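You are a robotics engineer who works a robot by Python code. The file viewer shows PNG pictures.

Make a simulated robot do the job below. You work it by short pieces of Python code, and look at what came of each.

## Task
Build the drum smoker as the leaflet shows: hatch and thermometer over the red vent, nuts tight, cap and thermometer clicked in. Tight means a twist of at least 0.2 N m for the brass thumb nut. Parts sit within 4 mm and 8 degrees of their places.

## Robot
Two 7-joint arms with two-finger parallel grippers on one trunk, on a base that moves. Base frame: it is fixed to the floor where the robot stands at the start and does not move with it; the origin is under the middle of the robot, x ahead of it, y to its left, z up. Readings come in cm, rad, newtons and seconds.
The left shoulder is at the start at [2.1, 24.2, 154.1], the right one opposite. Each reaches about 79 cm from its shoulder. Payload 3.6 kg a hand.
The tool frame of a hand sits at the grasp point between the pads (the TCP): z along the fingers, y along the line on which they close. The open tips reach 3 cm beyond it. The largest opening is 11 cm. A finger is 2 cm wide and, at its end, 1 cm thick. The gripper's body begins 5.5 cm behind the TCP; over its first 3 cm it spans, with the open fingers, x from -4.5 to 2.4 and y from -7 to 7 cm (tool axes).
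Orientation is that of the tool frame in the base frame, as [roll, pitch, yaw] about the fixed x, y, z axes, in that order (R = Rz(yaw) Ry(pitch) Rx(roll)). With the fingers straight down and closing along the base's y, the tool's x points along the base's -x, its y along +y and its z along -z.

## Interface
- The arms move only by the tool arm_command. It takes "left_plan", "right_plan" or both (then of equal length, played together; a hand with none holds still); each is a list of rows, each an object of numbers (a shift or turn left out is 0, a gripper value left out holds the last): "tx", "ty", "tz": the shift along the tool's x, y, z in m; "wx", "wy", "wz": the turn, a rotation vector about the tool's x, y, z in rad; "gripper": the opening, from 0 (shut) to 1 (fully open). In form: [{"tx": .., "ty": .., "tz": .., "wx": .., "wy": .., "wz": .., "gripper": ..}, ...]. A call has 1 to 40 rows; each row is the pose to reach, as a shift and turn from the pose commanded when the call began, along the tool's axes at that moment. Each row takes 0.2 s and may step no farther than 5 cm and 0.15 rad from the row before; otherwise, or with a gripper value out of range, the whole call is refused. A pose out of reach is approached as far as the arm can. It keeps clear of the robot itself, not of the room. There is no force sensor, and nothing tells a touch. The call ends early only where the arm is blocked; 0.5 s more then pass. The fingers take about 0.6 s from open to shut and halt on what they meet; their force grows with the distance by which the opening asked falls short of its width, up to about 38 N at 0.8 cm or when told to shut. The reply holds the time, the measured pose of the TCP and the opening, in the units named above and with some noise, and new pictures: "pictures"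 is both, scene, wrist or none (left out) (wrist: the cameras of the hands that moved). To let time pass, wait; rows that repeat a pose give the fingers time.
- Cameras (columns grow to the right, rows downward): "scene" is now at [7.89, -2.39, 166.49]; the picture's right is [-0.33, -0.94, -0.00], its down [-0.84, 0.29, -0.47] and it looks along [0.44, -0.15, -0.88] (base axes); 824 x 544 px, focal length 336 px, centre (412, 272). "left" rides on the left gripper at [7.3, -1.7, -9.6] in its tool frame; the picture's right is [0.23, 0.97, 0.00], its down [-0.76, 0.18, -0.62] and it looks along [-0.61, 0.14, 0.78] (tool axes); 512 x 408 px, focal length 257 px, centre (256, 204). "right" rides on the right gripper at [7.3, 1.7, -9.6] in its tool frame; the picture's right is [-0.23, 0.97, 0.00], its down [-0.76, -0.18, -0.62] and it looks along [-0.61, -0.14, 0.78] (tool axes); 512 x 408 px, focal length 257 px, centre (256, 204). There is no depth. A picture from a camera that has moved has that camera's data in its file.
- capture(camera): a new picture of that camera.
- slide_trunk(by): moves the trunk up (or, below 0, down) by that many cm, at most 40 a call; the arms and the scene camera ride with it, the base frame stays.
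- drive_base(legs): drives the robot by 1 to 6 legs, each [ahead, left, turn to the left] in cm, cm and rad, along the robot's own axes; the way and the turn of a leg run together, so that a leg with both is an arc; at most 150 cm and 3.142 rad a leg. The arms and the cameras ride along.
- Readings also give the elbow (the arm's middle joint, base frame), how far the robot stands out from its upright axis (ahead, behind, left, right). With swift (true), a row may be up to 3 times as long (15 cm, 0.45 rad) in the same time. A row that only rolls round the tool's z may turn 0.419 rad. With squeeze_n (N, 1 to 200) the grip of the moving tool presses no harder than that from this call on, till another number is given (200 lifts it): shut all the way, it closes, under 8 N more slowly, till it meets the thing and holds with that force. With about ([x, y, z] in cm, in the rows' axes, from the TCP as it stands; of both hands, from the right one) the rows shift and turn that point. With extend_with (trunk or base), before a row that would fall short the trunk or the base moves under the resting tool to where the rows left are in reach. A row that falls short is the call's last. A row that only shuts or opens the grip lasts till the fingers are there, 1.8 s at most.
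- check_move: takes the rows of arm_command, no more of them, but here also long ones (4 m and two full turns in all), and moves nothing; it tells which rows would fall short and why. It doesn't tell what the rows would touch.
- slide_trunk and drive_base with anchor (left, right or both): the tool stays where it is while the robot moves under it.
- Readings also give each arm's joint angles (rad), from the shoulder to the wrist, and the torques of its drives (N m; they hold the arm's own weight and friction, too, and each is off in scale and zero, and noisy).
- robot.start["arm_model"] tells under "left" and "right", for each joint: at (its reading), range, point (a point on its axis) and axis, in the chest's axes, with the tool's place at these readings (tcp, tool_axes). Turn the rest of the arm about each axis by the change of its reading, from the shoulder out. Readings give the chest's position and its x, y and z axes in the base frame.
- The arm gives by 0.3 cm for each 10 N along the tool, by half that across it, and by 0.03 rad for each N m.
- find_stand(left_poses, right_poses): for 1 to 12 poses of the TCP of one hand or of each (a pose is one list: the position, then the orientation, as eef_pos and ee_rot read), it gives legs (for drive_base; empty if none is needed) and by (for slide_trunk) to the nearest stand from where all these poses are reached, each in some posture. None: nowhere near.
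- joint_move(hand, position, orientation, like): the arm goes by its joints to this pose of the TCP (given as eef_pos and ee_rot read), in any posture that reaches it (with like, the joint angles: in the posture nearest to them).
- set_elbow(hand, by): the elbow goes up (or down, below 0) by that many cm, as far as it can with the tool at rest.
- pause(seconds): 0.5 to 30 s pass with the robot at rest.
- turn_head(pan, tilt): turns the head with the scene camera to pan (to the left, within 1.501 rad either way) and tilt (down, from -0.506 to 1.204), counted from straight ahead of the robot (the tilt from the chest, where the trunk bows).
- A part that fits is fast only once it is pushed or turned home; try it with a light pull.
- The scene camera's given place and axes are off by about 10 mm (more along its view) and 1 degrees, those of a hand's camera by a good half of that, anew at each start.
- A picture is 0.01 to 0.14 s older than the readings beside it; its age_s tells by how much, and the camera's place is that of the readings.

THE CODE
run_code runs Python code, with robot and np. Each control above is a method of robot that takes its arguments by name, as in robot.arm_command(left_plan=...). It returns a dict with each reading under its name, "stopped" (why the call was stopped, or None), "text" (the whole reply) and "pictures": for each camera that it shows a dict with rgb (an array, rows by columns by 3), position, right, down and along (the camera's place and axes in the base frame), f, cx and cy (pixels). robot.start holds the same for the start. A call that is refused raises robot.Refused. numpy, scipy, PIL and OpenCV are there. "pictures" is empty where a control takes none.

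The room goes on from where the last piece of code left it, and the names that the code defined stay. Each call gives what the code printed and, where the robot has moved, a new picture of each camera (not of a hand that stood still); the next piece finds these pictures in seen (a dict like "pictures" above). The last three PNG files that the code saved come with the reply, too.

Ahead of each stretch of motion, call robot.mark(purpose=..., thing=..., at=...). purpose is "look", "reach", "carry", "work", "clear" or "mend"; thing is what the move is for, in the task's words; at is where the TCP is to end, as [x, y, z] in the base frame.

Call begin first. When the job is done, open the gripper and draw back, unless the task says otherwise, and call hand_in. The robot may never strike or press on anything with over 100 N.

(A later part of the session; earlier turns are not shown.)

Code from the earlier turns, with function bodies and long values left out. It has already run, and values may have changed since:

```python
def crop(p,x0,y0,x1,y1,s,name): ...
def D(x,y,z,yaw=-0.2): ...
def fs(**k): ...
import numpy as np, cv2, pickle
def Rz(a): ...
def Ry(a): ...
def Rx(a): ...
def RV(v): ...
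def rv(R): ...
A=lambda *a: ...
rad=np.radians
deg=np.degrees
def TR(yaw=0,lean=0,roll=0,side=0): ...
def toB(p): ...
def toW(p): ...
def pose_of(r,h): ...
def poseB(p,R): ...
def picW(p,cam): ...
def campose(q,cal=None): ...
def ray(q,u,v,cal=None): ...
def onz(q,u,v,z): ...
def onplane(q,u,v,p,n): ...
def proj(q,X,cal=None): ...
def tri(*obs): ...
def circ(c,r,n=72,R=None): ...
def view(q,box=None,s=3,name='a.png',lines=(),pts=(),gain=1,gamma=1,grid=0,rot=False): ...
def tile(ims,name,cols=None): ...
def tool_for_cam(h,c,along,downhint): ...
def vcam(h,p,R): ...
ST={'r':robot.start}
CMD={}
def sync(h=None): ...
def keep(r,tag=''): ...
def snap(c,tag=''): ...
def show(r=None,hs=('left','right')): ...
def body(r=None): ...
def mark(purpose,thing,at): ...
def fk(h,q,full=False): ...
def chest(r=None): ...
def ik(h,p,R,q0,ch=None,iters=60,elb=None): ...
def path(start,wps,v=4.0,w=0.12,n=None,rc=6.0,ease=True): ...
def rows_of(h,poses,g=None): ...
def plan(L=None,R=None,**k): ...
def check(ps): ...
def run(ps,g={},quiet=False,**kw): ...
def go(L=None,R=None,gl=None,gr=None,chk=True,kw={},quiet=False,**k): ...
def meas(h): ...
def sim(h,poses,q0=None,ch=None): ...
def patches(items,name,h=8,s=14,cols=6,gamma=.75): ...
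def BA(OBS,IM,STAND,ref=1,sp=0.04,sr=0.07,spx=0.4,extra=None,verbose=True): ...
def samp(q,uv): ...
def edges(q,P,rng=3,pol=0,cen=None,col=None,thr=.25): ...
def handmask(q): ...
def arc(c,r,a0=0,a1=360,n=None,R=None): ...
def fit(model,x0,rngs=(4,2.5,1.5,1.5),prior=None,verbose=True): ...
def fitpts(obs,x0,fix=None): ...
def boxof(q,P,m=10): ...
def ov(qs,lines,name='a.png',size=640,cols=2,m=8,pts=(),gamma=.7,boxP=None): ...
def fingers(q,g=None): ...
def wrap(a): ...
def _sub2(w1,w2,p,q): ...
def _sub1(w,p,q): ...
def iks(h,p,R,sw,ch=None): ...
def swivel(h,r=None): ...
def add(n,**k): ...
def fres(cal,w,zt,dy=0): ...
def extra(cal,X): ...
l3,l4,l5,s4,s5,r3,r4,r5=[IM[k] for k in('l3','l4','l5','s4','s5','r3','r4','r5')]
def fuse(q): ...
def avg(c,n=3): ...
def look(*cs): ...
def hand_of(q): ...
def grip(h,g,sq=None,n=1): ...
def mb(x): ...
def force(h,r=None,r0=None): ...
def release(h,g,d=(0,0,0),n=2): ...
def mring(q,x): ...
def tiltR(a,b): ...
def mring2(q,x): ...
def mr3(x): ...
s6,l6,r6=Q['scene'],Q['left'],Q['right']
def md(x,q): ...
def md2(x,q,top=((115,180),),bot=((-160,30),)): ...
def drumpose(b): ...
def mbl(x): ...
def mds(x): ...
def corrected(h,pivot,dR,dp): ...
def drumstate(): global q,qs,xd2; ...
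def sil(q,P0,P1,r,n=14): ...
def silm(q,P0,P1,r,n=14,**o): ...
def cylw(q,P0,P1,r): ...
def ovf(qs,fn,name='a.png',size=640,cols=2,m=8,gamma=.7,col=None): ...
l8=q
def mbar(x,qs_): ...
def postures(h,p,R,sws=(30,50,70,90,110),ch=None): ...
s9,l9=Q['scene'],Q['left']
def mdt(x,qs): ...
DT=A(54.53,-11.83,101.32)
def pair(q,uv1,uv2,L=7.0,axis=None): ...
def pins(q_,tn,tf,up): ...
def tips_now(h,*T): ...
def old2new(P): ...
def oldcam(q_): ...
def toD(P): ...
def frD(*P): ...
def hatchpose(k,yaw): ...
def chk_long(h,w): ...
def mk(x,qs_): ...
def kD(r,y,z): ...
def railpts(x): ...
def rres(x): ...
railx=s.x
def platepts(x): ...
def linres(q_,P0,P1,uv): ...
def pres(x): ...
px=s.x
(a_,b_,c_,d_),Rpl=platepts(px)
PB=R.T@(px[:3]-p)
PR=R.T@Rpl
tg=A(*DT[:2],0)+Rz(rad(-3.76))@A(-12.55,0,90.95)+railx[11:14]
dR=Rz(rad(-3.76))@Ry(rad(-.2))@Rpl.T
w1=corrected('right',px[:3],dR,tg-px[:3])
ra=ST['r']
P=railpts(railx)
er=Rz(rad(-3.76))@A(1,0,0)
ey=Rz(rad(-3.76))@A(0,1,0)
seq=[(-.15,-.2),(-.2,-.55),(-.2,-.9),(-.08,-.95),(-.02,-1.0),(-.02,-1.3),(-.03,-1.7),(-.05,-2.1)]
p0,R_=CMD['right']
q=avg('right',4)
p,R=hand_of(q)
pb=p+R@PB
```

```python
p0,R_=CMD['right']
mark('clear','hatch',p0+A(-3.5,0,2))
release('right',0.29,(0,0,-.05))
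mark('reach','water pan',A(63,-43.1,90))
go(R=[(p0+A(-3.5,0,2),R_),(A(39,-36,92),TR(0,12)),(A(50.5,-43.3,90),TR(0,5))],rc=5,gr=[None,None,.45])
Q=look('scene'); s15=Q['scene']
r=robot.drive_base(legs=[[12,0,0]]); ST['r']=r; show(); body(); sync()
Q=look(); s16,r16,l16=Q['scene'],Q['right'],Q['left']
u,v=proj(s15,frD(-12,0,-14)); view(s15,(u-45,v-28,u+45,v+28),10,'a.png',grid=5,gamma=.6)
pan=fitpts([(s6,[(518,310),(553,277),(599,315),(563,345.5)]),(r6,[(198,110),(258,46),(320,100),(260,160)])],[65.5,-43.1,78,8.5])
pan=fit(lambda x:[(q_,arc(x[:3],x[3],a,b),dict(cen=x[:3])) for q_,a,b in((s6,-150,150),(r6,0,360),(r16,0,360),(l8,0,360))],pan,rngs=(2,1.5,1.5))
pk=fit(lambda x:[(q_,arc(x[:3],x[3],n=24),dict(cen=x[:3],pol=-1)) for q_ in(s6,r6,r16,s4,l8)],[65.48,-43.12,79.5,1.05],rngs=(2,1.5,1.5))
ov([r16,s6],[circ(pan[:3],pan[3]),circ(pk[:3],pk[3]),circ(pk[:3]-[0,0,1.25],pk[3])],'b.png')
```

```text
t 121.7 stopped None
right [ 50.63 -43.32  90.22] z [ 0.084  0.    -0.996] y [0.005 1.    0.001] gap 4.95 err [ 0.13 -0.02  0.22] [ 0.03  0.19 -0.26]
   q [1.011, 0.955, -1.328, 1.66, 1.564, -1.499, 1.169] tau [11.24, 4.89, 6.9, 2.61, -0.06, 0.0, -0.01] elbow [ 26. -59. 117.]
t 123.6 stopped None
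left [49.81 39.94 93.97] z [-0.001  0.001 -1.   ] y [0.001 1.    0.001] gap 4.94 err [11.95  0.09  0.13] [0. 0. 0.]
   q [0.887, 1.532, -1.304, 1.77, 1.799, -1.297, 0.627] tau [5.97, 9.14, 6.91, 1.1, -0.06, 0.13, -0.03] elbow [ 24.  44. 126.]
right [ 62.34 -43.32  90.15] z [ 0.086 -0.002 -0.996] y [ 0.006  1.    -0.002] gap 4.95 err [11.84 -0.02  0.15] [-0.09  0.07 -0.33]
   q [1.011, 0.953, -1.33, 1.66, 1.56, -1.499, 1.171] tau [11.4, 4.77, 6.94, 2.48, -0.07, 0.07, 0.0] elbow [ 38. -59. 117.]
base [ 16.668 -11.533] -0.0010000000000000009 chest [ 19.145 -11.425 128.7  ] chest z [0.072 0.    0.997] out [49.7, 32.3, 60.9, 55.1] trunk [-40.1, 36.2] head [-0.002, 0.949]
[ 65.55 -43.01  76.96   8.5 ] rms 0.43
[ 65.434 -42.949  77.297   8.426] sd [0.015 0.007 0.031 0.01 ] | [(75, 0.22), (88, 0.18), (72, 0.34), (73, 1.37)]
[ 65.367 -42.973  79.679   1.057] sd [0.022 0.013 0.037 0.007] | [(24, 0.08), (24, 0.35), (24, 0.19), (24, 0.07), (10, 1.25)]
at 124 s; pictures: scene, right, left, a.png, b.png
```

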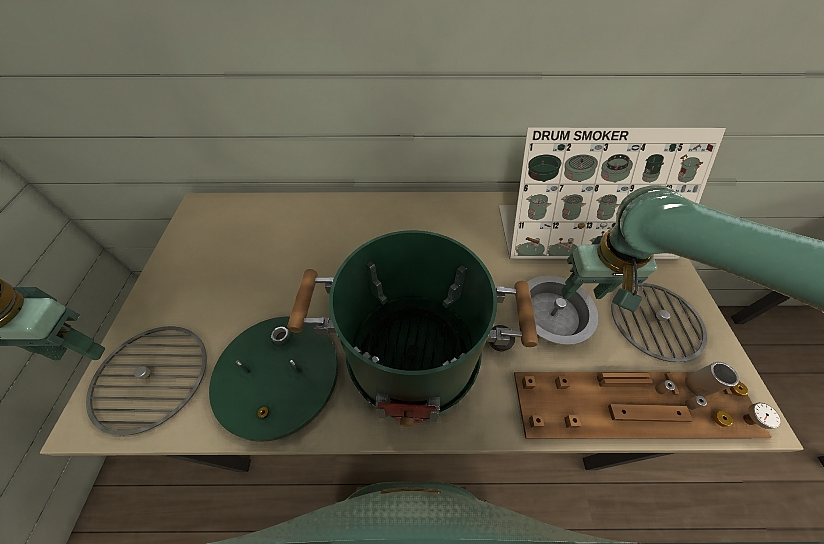

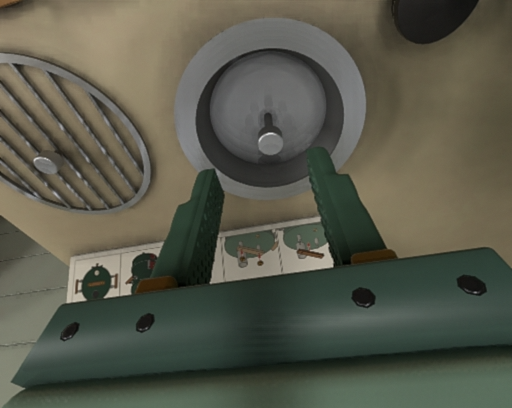

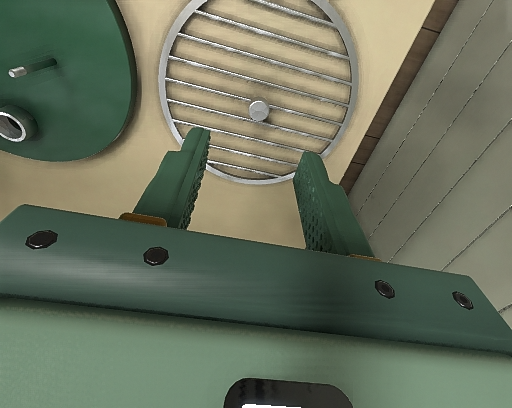

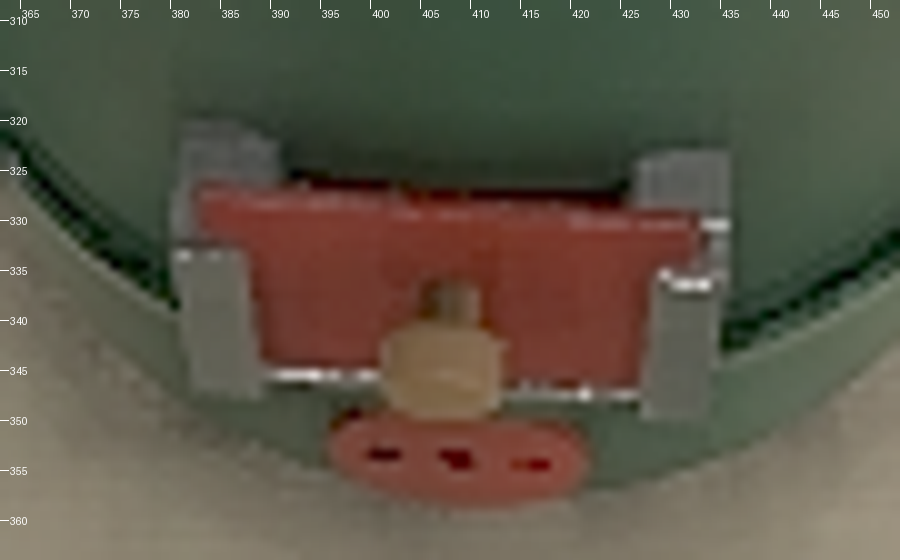

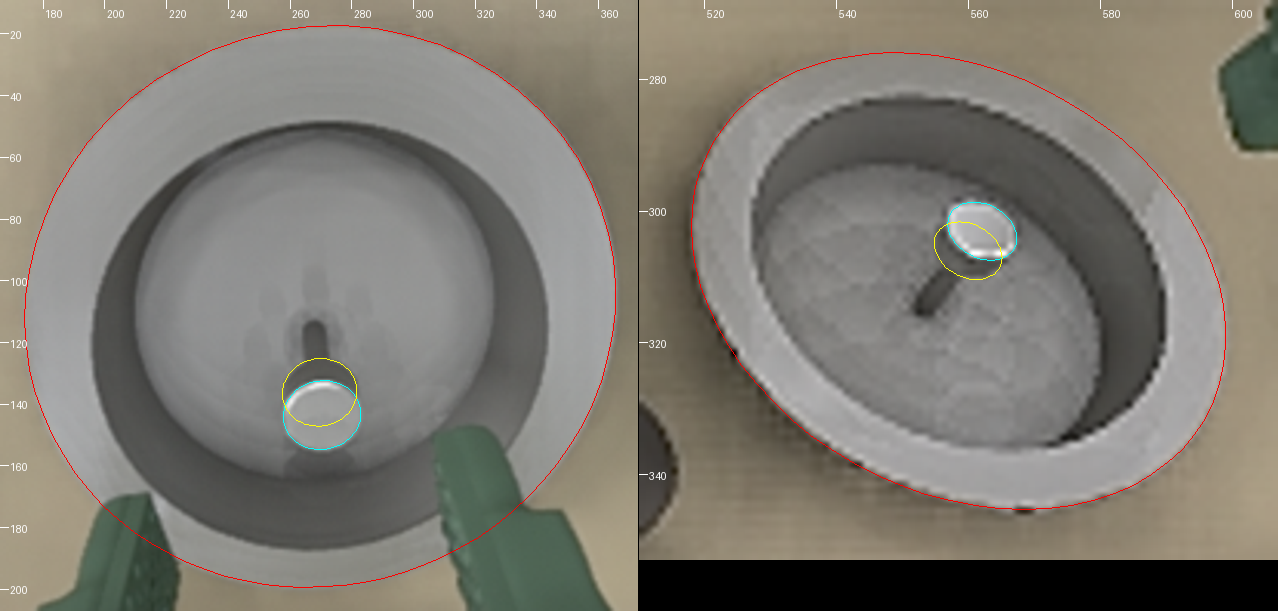

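```python
Gp=A(65.42,-42.97,80.0); Rp=TR(0,0)
mark('reach','water pan',Gp)
go(R=[(Gp+A(-.3,0,4),Rp),(Gp,Rp)],gr=.38)
q=look('right')['right']; p,R=hand_of(q)
x=fit(lambda x:[(q,arc(x[:3],8.43),dict(cen=x[:3])),(q,arc(x[:3]+[0,0,2.35],1.06,n=24),dict(cen=x[:3]+[0,0,2.35],pol=-1))],pan[:3],rngs=(3,2,1.5)); print(R.T@(x-p))
assert np.abs((R.T@(x-p))[:2]).max()<.35
grip('right',0)
q=look('right')['right']; p,R=hand_of(q); qpan=q
x=fit(lambda x:[(q,arc(x[:3],8.43),dict(cen=x[:3]))],x,rngs=(3,2,1.5)); OFF=R.T@(x-p); print(OFF)
view(q,None,2,'a.png',lines=[circ(x,8.43),circ(x+[0,0,2.35],1.06)]);
```

```text
t 125.0 stopped None
right [ 65.53 -42.98  79.92] z [-0.003 -0.001 -1.   ] y [ 0.002  1.    -0.001] gap 4.15 err [ 0.11 -0.01 -0.08] [-0.03  0.17 -0.09]
   q [0.927, 0.665, -1.326, 1.126, 1.531, -1.356, 0.866] tau [13.31, 4.47, 5.64, 2.22, -0.03, 0.0, 0.03] elbow [ 42. -53. 112.]
[ 65.384 -43.062  77.269] sd [0.005 0.004 0.006] | [(55, 0.14), (24, 1.1)]
[ 0.064 -0.055  2.587]
right gap 2.07 t 125.6 err [-0.03  0.07 -0.05]
[ 65.367 -42.954  77.337] sd [0.005 0.003 0.005] | [(55, 0.07)]
[0.091 0.    2.628]
at 126 s; pictures: scene, right, a.png
```

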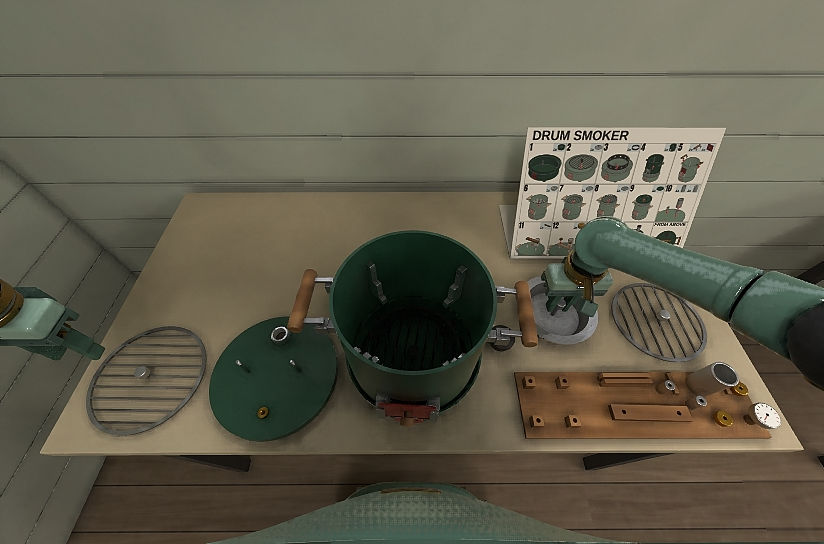

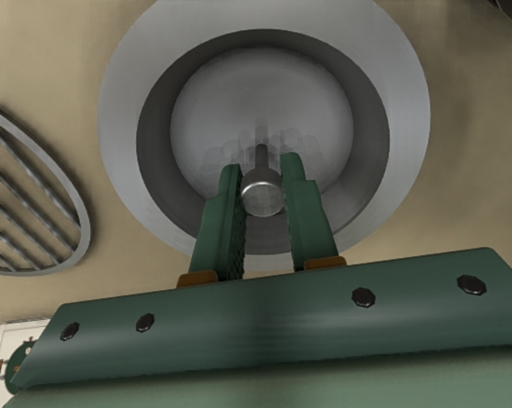

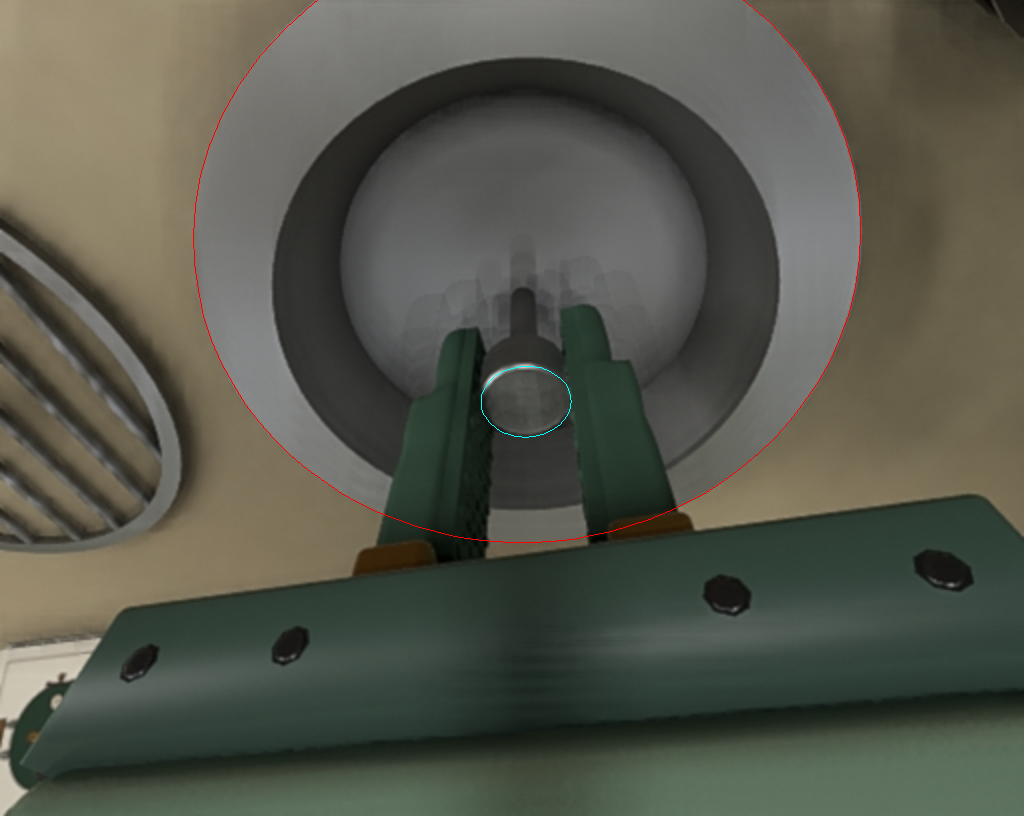

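```python
Rp2=TR(-4,0); pf=A(*DT[:2],90.15)-Rp2@OFF
mark('carry','water pan',pf)
wr=[(A(64.5,-42.5,110),Rp),(A(*pf[:2],110),Rp2),(A(*pf[:2],98),Rp2)]
go(R=wr,rc=3.5)
Q=look('right','scene'); q=Q['right']; qs=Q['scene']; p,R=hand_of(q); c=p+R@OFF; print(c)
xq=fit(lambda x:[(q,arc(x[:3],8.43,R=tiltR(*x[3:5])),dict(cen=x[:3]))],[*c,0,0],rngs=(3,2,1.5))
xs_=fit(lambda x:[(qs,arc(x[:3],8.43,30,230,R=tiltR(*xq[3:5])),dict(cen=x[:3],pol=-1))],xq[:3],rngs=(2,1.5,1.5),prior=[1,1,.03])
xd2=fit(lambda x:[(qs,arc(x[:3],11.0,40,250),dict(pol=1,cen=x[:3])),(qs,arc(x[:3],11.5,110,250),dict(cen=x[:3],thr=.1))],DT,prior=[1,1,.03],rngs=(2,1.5,1.5))
def steps(z0=0):
    L=[]
    for a in(45,135,225,315):
        Rr_=Rz(rad(a-3.8))
        for r0_,r1_,z in((9.85,11,97.34),(8.6,9.85,93.5),(7.35,8.6,89.85)): L.append(np.array([[r0_,-.5,z],[r0_,.5,z],[r1_,.5,z],[r1_,-.5,z],[r0_,-.5,z]])@Rr_.T+A(*DT[:2],0))
    return L
view(q,(0,0,512,300),2.8,'a.png',lines=[circ(xq[:3],8.43)]+steps(),gamma=.6)
view(qs,(320,220,510,390),6,'b.png',lines=[circ(xs_,8.43)]+steps(),gamma=.6);
```

```text
t 130.2 stopped None
right [ 54.78 -11.89  98.  ] z [-0.001 -0.004 -1.   ] y [ 0.07   0.998 -0.004] gap 2.07 err [ 0.16 -0.05  0.  ] [-0.2   0.07  0.01]
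   q [1.36, 0.248, -1.623, 1.763, 1.854, -1.826, 2.176] tau [13.87, -1.22, 8.05, 2.17, 0.08, 0.01, -0.08] elbow [ 51. -40. 119.]
[ 54.709 -11.91   95.289]
[ 54.708 -11.924  95.329  -0.142  -0.199] sd [0.008 0.008 0.007 0.098 0.132] | [(56, 0.07)]
[ 54.665 -11.965  95.333] sd [0.016 0.014 0.029] | [(44, 0.06)]
[ 54.532 -11.822 101.321] sd [0.011 0.009 0.024] | [(48, 0.06), (35, 0.09)]
at 130 s; pictures: scene, right, a.png, b.png
```

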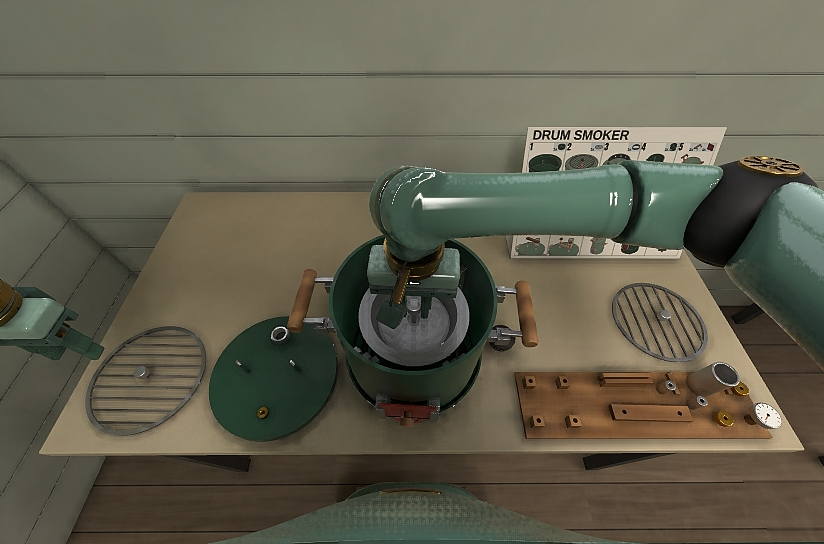

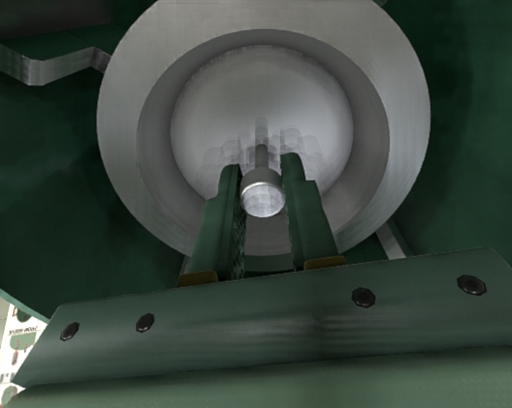

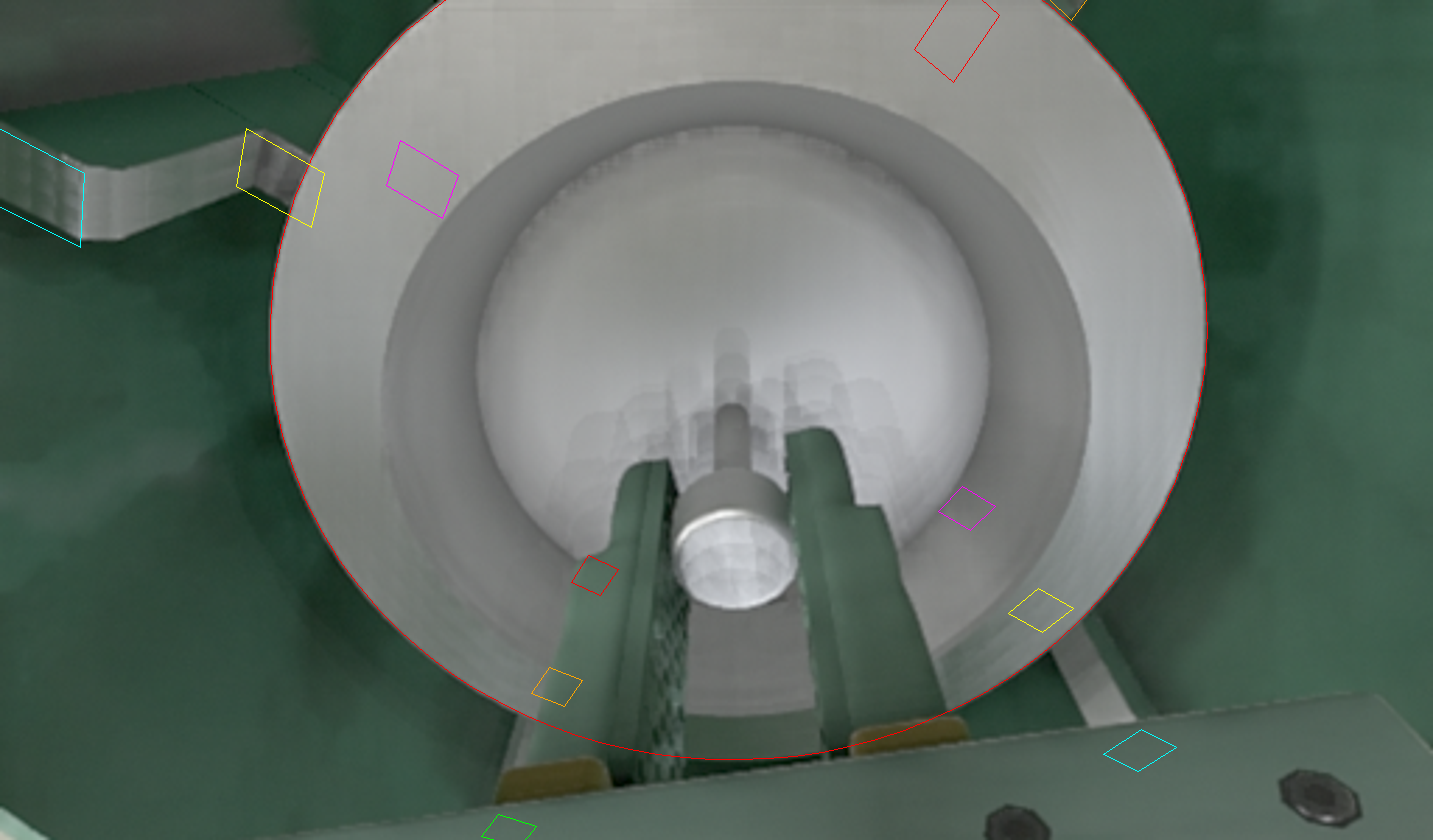

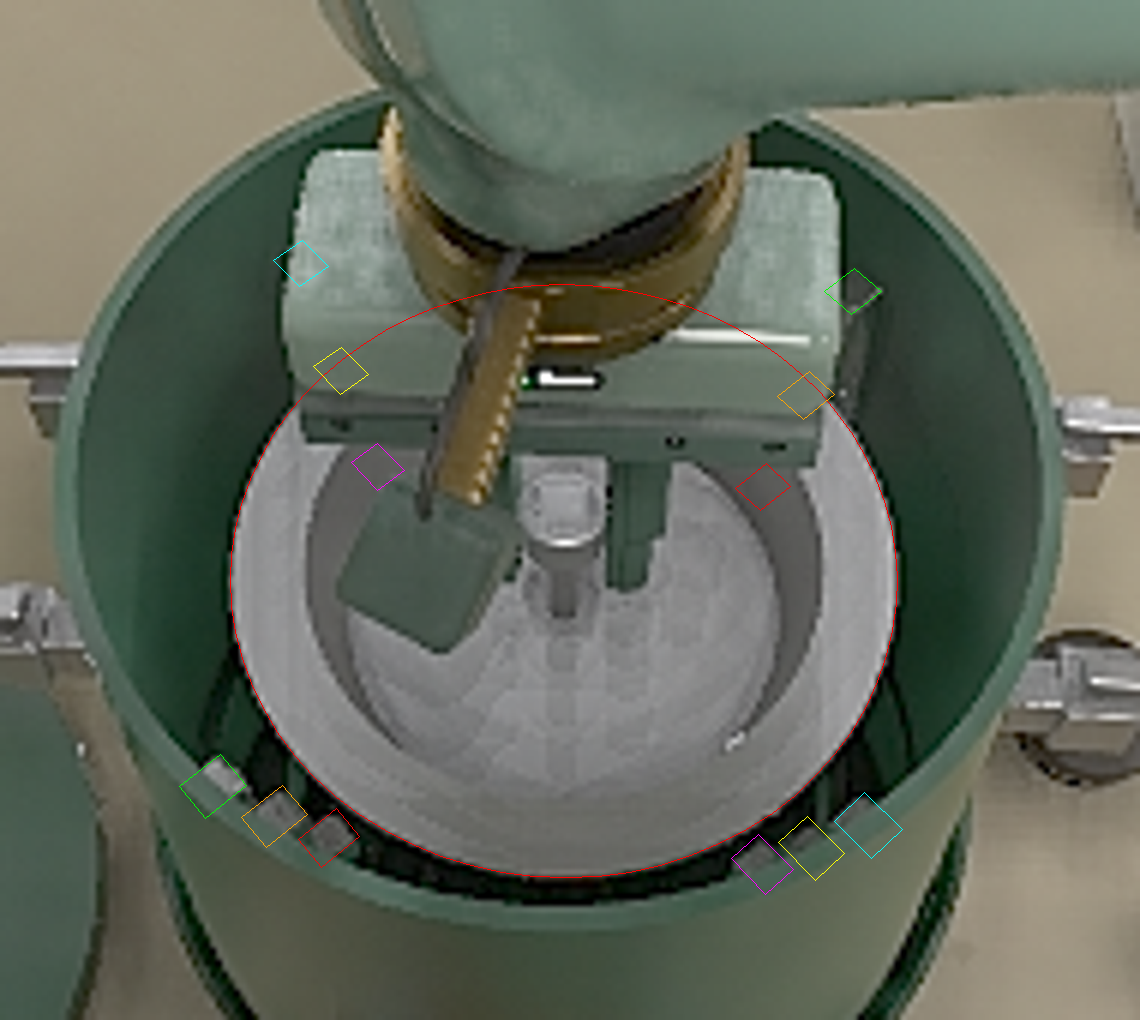

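```python
ra=ST['r']; p0,R_=CMD['right']; d=A(-.15,.11,0)
go(R=[(p0+d-A(0,0,1),R_),(p0+d-A(0,0,5.15),R_)],v=1.1,rc=0); print(force('right',r0=ra))
Q=look('right','scene'); q=Q['right']; qs=Q['scene']; p,R=hand_of(q); c=p+R@OFF; print(c)
xq=fit(lambda x:[(q,arc(x[:3],8.43,R=tiltR(*x[3:5])),dict(cen=x[:3]))],[*c,0,0],rngs=(3,2,1.5))
view(q,(0,0,512,300),2.8,'a.png',lines=[circ(xq[:3],8.43)]+steps(),gamma=.6);
```

```text
t 132.1 stopped None
right [ 54.54 -11.51  92.81] z [-0.003 -0.003 -1.   ] y [ 0.068  0.998 -0.004] gap 2.07 err [ 0.07  0.21 -0.04] [-0.19  0.19  0.13]
   q [1.251, 0.23, -1.655, 1.684, 1.71, -1.749, 2.103] tau [14.19, -1.94, 7.36, 2.36, 0.09, -0.13, -0.01] elbow [ 50. -40. 116.]
(array([ 1.3, -0.9,  0.2]), array([0.41, 0.23, 0.06]))
[ 54.481 -11.656  90.138]
[ 54.476 -11.663  90.166  -0.209  -0.184] sd [0.009 0.009 0.007 0.11  0.138] | [(56, 0.09)]
at 132 s; pictures: scene, right, a.png
```

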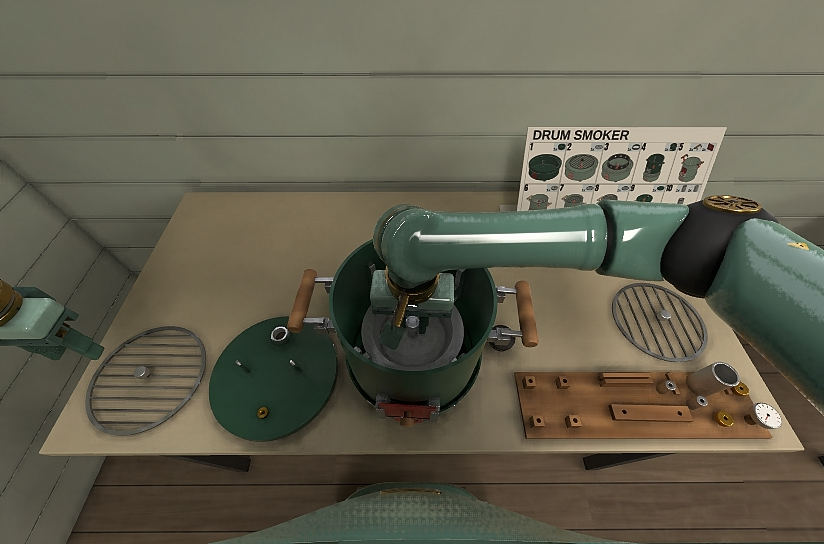

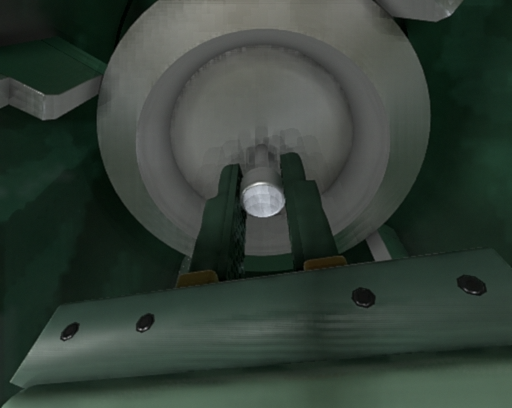

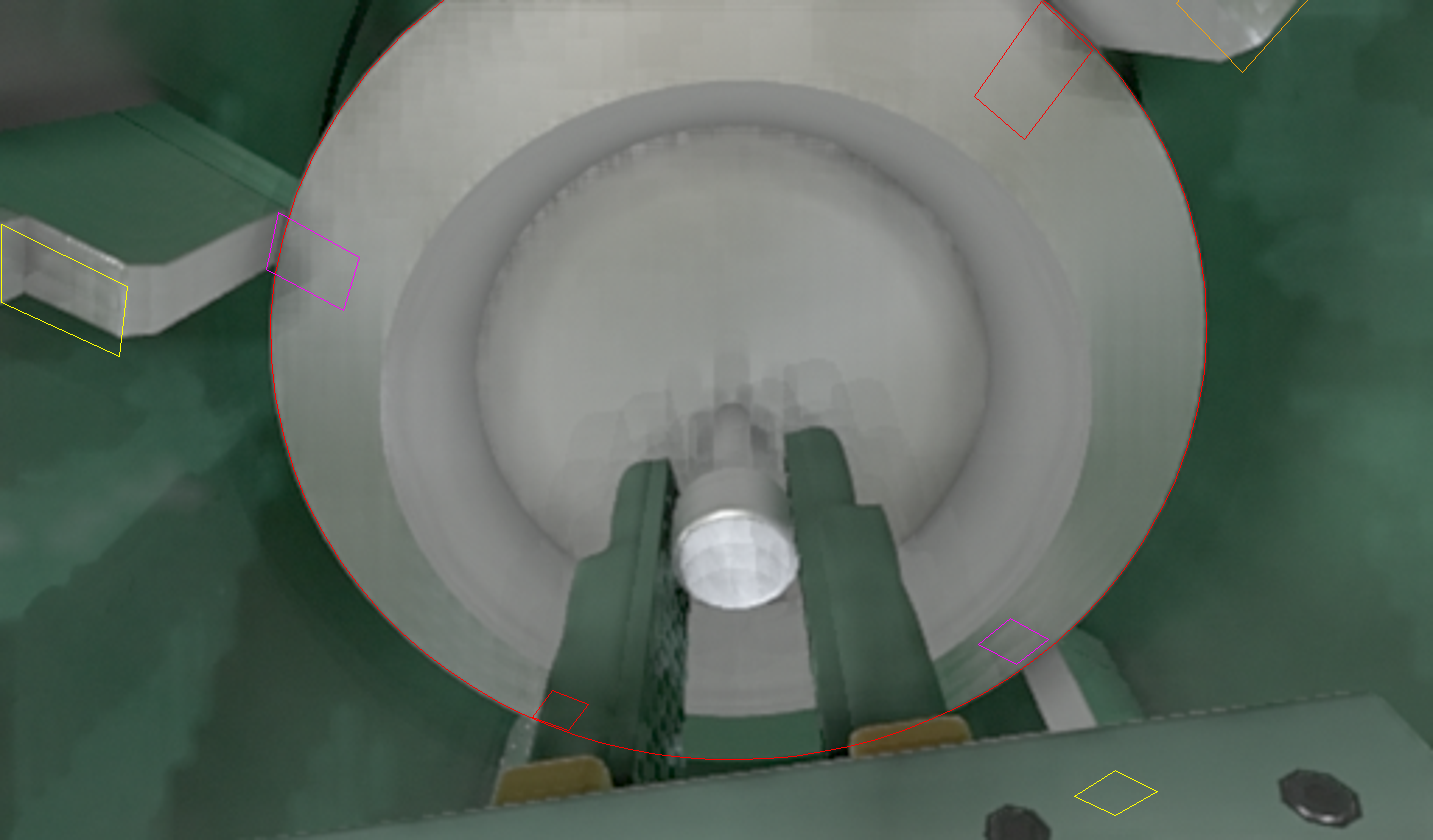

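```python
p0,R_=CMD['right']
go(R=[(p0+A(0,-.08,-.3),R_)],v=1.1); print(force('right',r0=ra))
g2=fitpts([(s6,[(611,308),(645,284),(707,332),(678,362.5)]),(r6,[(41,100),(90,62),(177,135),(135,173)])],[64.1,-66,74.2,9.6])
g2=fit(lambda x:[(q_,arc(x[:3],x[3],a,b),dict(cen=x[:3],pol=1)) for q_,a,b in((s6,-150,150),(r6,0,360),(r16,0,360),(s4,-150,150),(s9,-150,150))],g2,rngs=(2,1.5,1.5))
k2_=fit(lambda x:[(q_,arc(x[:3],1.06,n=24),dict(cen=x[:3],pol=-1)) for q_ in(s6,r6,r16,s4,s9)],[64.07,-66,76.74],rngs=(2,1.5,1.5))
ov([r16,s6,r6,s4],[circ(g2[:3],g2[3]),circ(k2_,1.06)]+[np.array([[55,y,74.1],[73,y,74.1]]) for y in(-66,-61.2)],'b.png')
```

```text
t 132.7 stopped None
right [ 54.54 -11.56  92.76] z [-0.002  0.001 -1.   ] y [0.068 0.998 0.001] gap 2.07 err [0.07 0.24 0.21] [0.04 0.11 0.13]
   q [1.248, 0.234, -1.653, 1.686, 1.705, -1.745, 2.1] tau [12.13, -0.98, 5.43, 2.46, 0.26, -0.24, 0.08] elbow [ 50. -40. 116.]
(array([4.2, 1.5, 4.3]), array([0.26, 0.58, 0.15]))
[ 64.29 -66.24  73.6    9.74] rms 0.6
[ 63.852 -65.185  74.553   9.319] sd [0.023 0.047 0.053 0.015] | [(65, 0.25), (66, 0.49), (47, 0.56), (69, 0.31), (60, 0.33)]
[ 64.058 -65.962  76.749] sd [0.042 0.077 0.078] | [(24, 0.11), (24, 0.49), (24, 0.26), (24, 0.16), (24, 0.12)]
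at 133 s; pictures: scene, b.png
```

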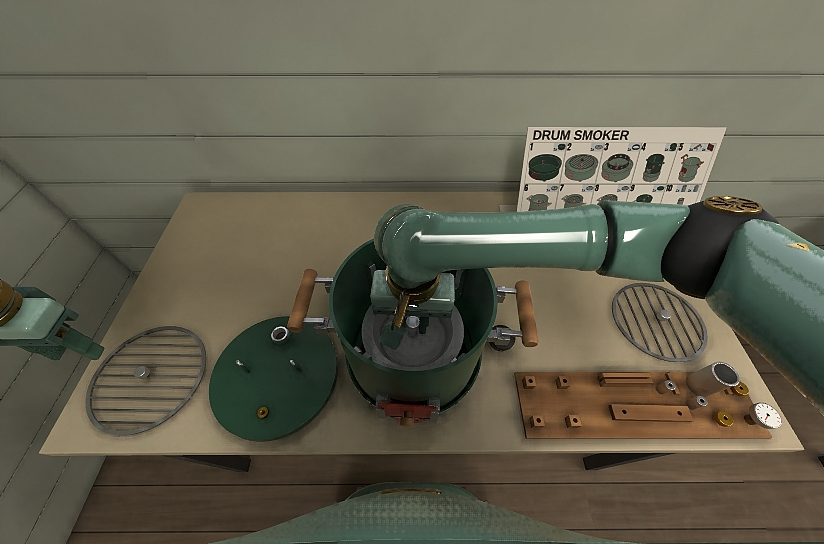

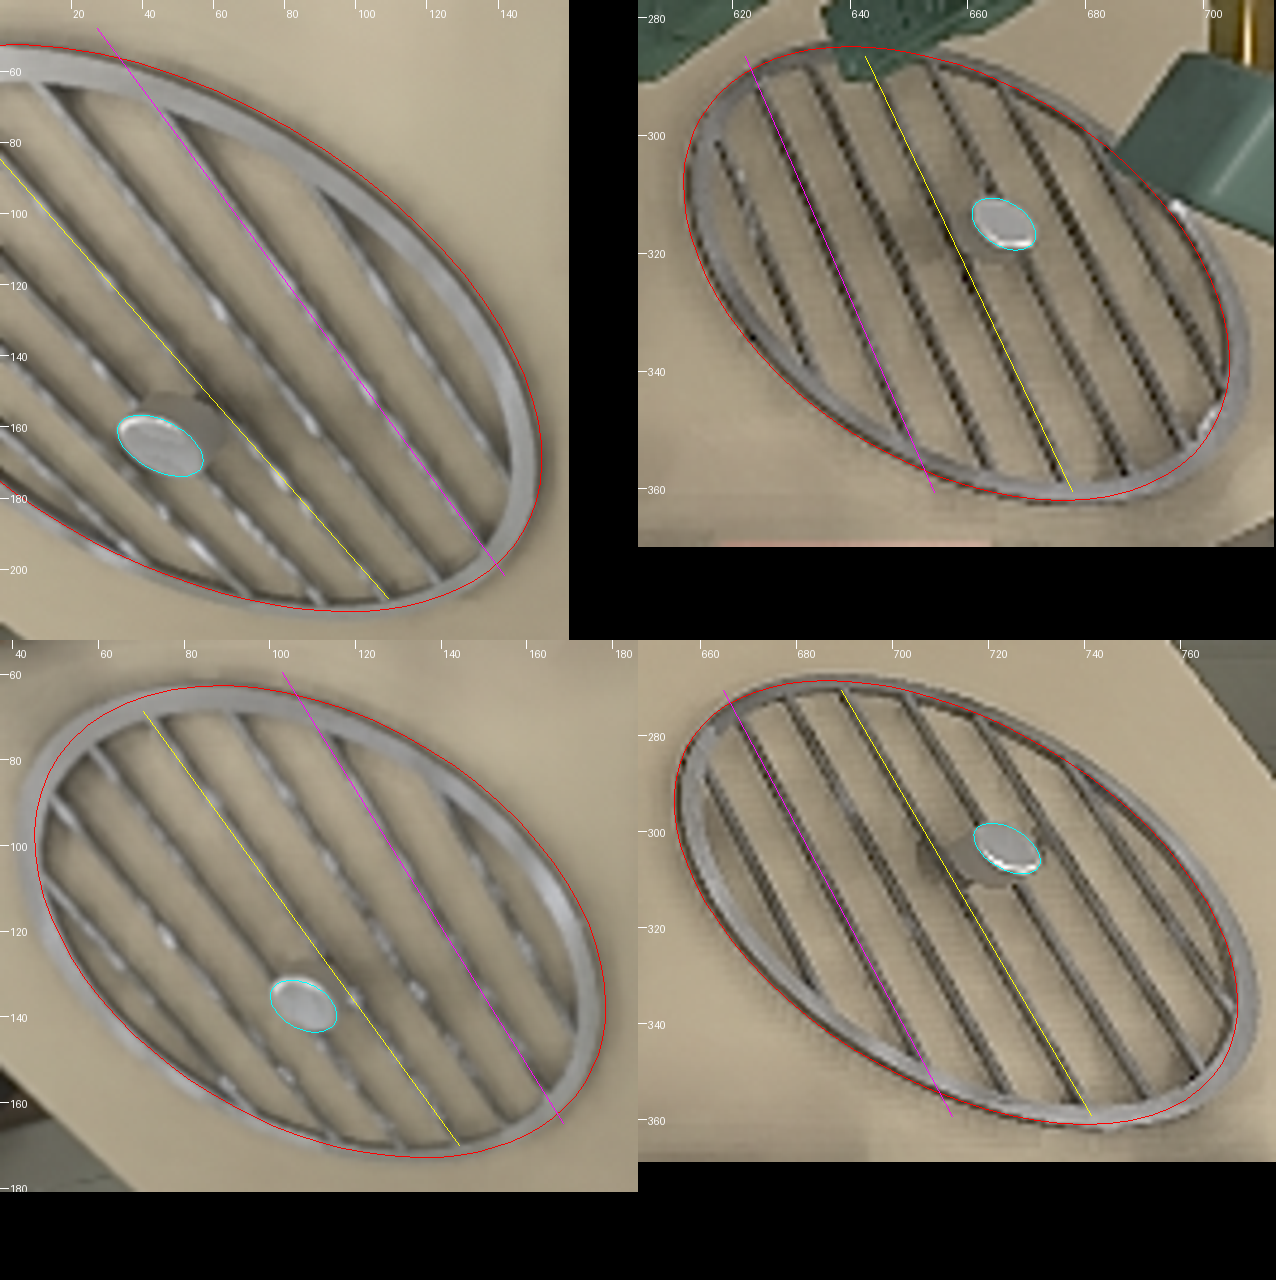

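```python
p0,R_=CMD['right']
mark('clear','water pan',A(*p0[:2],106))
release('right',0.38,(0,0,.25))
Rg2=TR(-10,15); K2=A(64.06,-65.96,76.1); G2=K2-Rg2[:,2]*1.9; print(G2)
wr=[(A(*p0[:2],107),R_),(A(59,-42,106),TR(-7,6)),(G2-Rg2[:,2]*8,Rg2),(G2,Rg2)]
mark('reach','lower cooking grate',G2)
go(R=wr,rc=3.5)
Q=look('right','scene'); q=Q['right']; qs=Q['scene']; p,R=hand_of(q)
x=fit(lambda x:[(q,arc(x[:3],x[3]),dict(cen=x[:3],pol=1)),(q,arc(x[:3]+[0,0,2.5],1.06,n=24),dict(cen=x[:3]+[0,0,2.5]))],[64.06,-65.96,74.25,9.6],rngs=(4,3,2,1.5),prior=[1,1,.1,1]); print(R.T@(x[:3]+[0,0,1.85]-p))
xs_=fit(lambda x:[(qs,arc(x[:3],8.43,-100,100),dict(cen=x[:3],pol=-1))],[*DT[:2],90.1],rngs=(2,1.5,1.5),prior=[1,1,.03])
view(q,(0,0,512,300),2.5,'a.png',lines=[circ(x[:3],x[3]),circ(x[:3]+[0,0,2.5],1.06)]+fingers(q))
view(qs,(320,220,510,390),5,'b.png',lines=[circ(xs_,8.43)]+steps(),gamma=.6);
```

```text
[ 63.576 -65.875  77.935]
t 138.8 stopped None
right [ 63.55 -65.98  77.81] z [ 0.25  -0.045 -0.967] y [ 0.175  0.985 -0.001] gap 4.18 err [-0.03 -0.1  -0.13] [ 0.02  0.28 -0.07]
   q [0.817, 0.894, -1.299, 0.764, 1.712, -0.796, 0.206] tau [11.41, 8.97, 4.41, 0.46, 0.04, 0.11, 0.05] elbow [ 36. -58. 113.]
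[ 64.304 -66.094  74.099   9.099] sd [0.038 0.013 0.036 0.033] | [(55, 0.13), (24, 0.33)]
[-0.189 -0.041  1.992]
[ 54.514 -11.79   90.097] sd [0.027 0.014 0.029] | [(50, 0.08)]
at 139 s; pictures: scene, right, a.png, b.png
```

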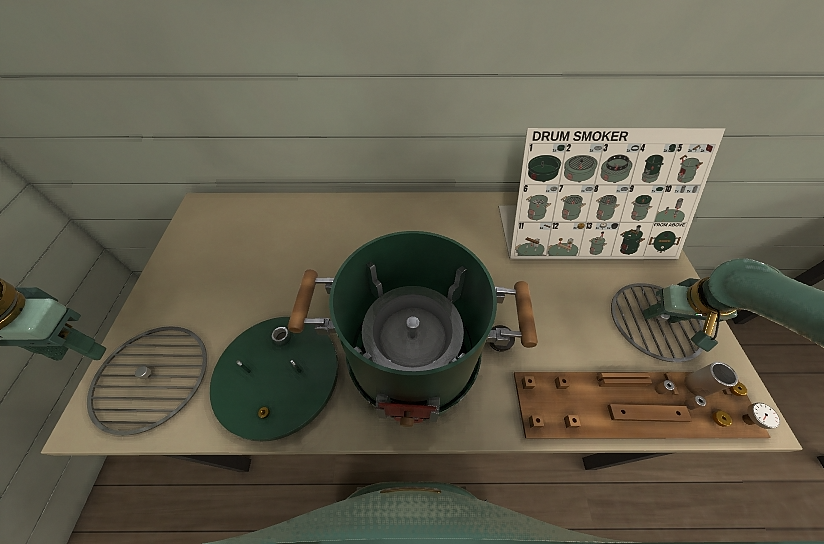

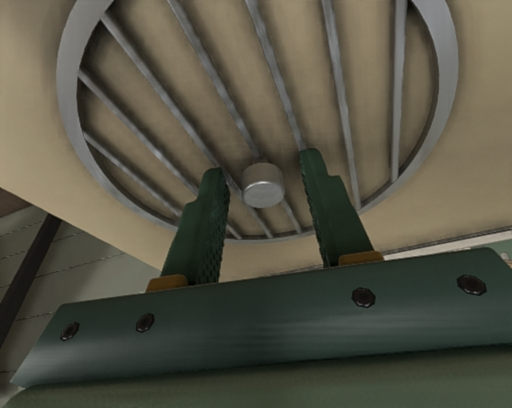

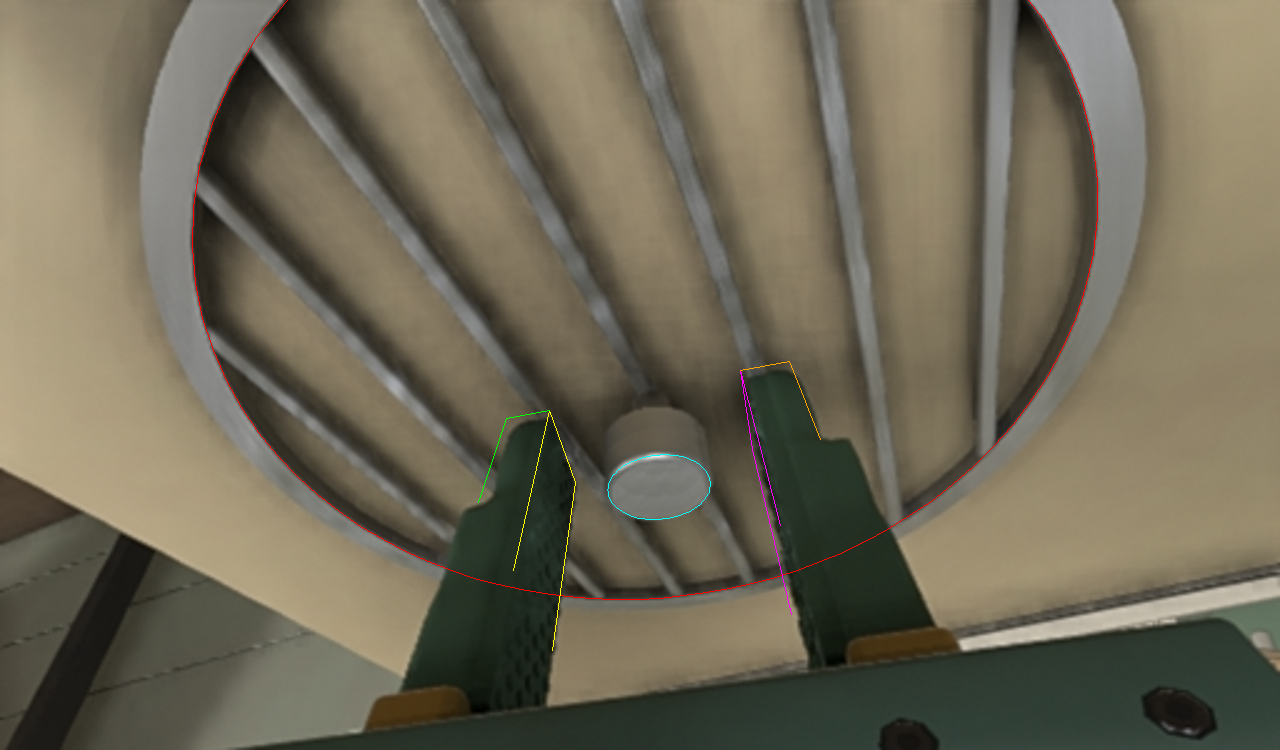

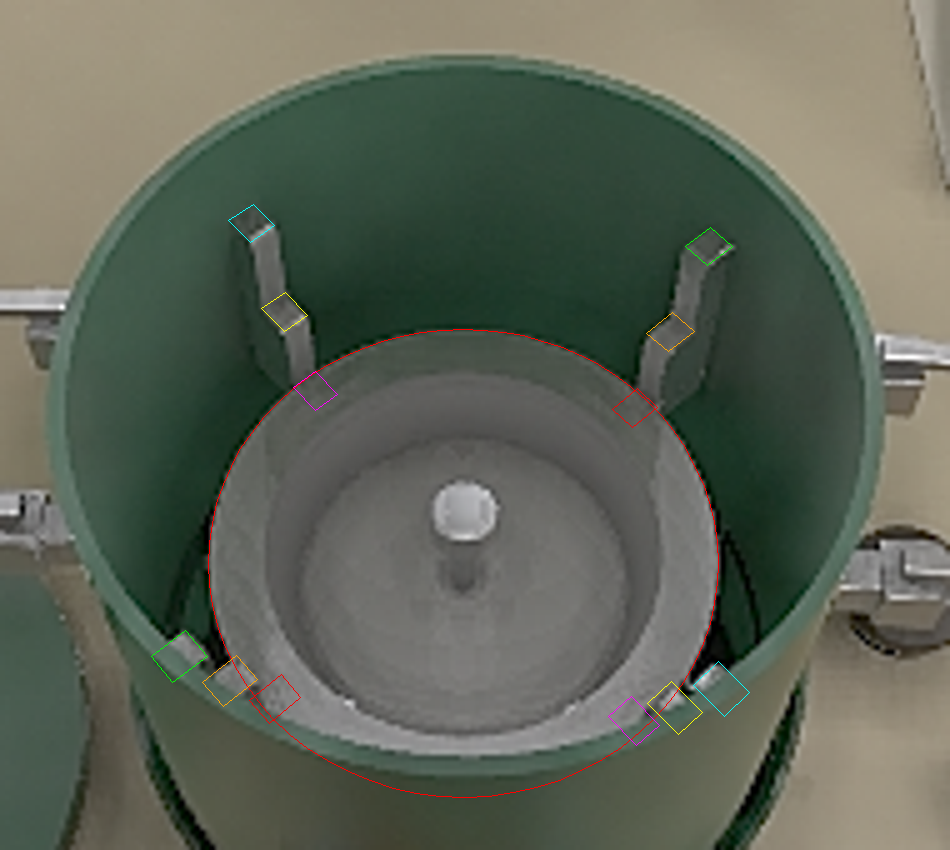

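```python
grip('right',0)
q=look('right')['right']; p,R=hand_of(q)
def mg(x,q,ri,ro,t=(0,0)):
    Rt=tiltR(*t); c=np.asarray(x[:3]); return [(q,arc(c,ri,R=Rt),dict(cen=c,pol=1,rng=2.5)),(q,arc(c,ro,R=Rt),dict(cen=c,rng=2.5))]
x=fit(lambda x:mg(x,q,x[3],x[4]),[64.1,-66.05,74.35,8.92,9.72],rngs=(3,2,1.5),prior=[1,1,.03,1,1]); OFF=R.T@(x[:3]-p); print(OFF); g2r=x[3:5]
a=onz(q,*proj(q,x[:3]+[-6,0,-.2]),74.15)
Rp2=TR(-14.2,15); pf=A(*DT[:2],94.05)-Rp2@OFF; print(pf)
mark('carry','lower cooking grate',pf)
p0=CMD['right'][0]
wr=[(p0+A(-1,1,10),Rg2),(A(60,-50,107.5),TR(-12,15)),(A(*pf[:2],108),Rp2),(A(*pf[:2],pf[2]+5.5),Rp2)]
go(R=wr,rc=3.5)
Q=look('right','scene'); q=Q['right']; qs=Q['scene']; p,R=hand_of(q); c=p+R@OFF; print(c)
xq=fit(lambda x:mg(x,q,*g2r,x[3:5]),[*c,0,0],rngs=(3,2,1.5))
xs_=fit(lambda x:[(qs,arc(x[:3],g2r[1],60,250,R=tiltR(*xq[3:5])),dict(cen=x[:3],pol=-1))],xq[:3],rngs=(2,1.5,1.5),prior=[1,1,.03])
view(q,(0,0,512,300),2.5,'a.png',lines=[circ(xq[:3],r_) for r_ in g2r]+steps(),gamma=.6)
view(qs,(320,220,510,390),6,'b.png',lines=[circ(xs_,g2r[1])]+steps()+[np.array([frD(-9,0,-1.9),frD(9,0,-1.9)])],gamma=.6);
```

```text
right gap 2.1 t 139.6 err [ 0.15  0.04 -0.1 ]
[ 64.11  -65.975  74.35    8.888   9.606] sd [0.028 0.01  0.03  0.026 0.028] | [(54, 0.14), (51, 0.12)]
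[0.446 0.009 3.447]
[ 54.08  -11.726  97.495]
t 144.5 stopped None
right [ 54.31 -11.81 102.96] z [ 0.249 -0.063 -0.966] y [0.246 0.969 0.001] gap 2.1 err [ 0.23 -0.09 -0.03] [ 0.06  0.09 -0.03]
   q [1.47, 0.211, -1.642, 1.951, 1.806, -2.012, 2.665] tau [13.93, -0.27, 7.88, 1.73, -0.18, -0.3, -0.04] elbow [ 52. -39. 123.]
[ 54.73  -11.805  99.528]
[ 54.73  -11.825  99.555   0.196  -0.162] sd [0.006 0.006 0.006 0.069 0.089] | [(52, 0.4), (51, 0.22)]
[ 54.669 -11.704  99.562] sd [0.017 0.015 0.029] | [(45, 0.18)]
at 144 s; pictures: scene, right, a.png, b.png
```

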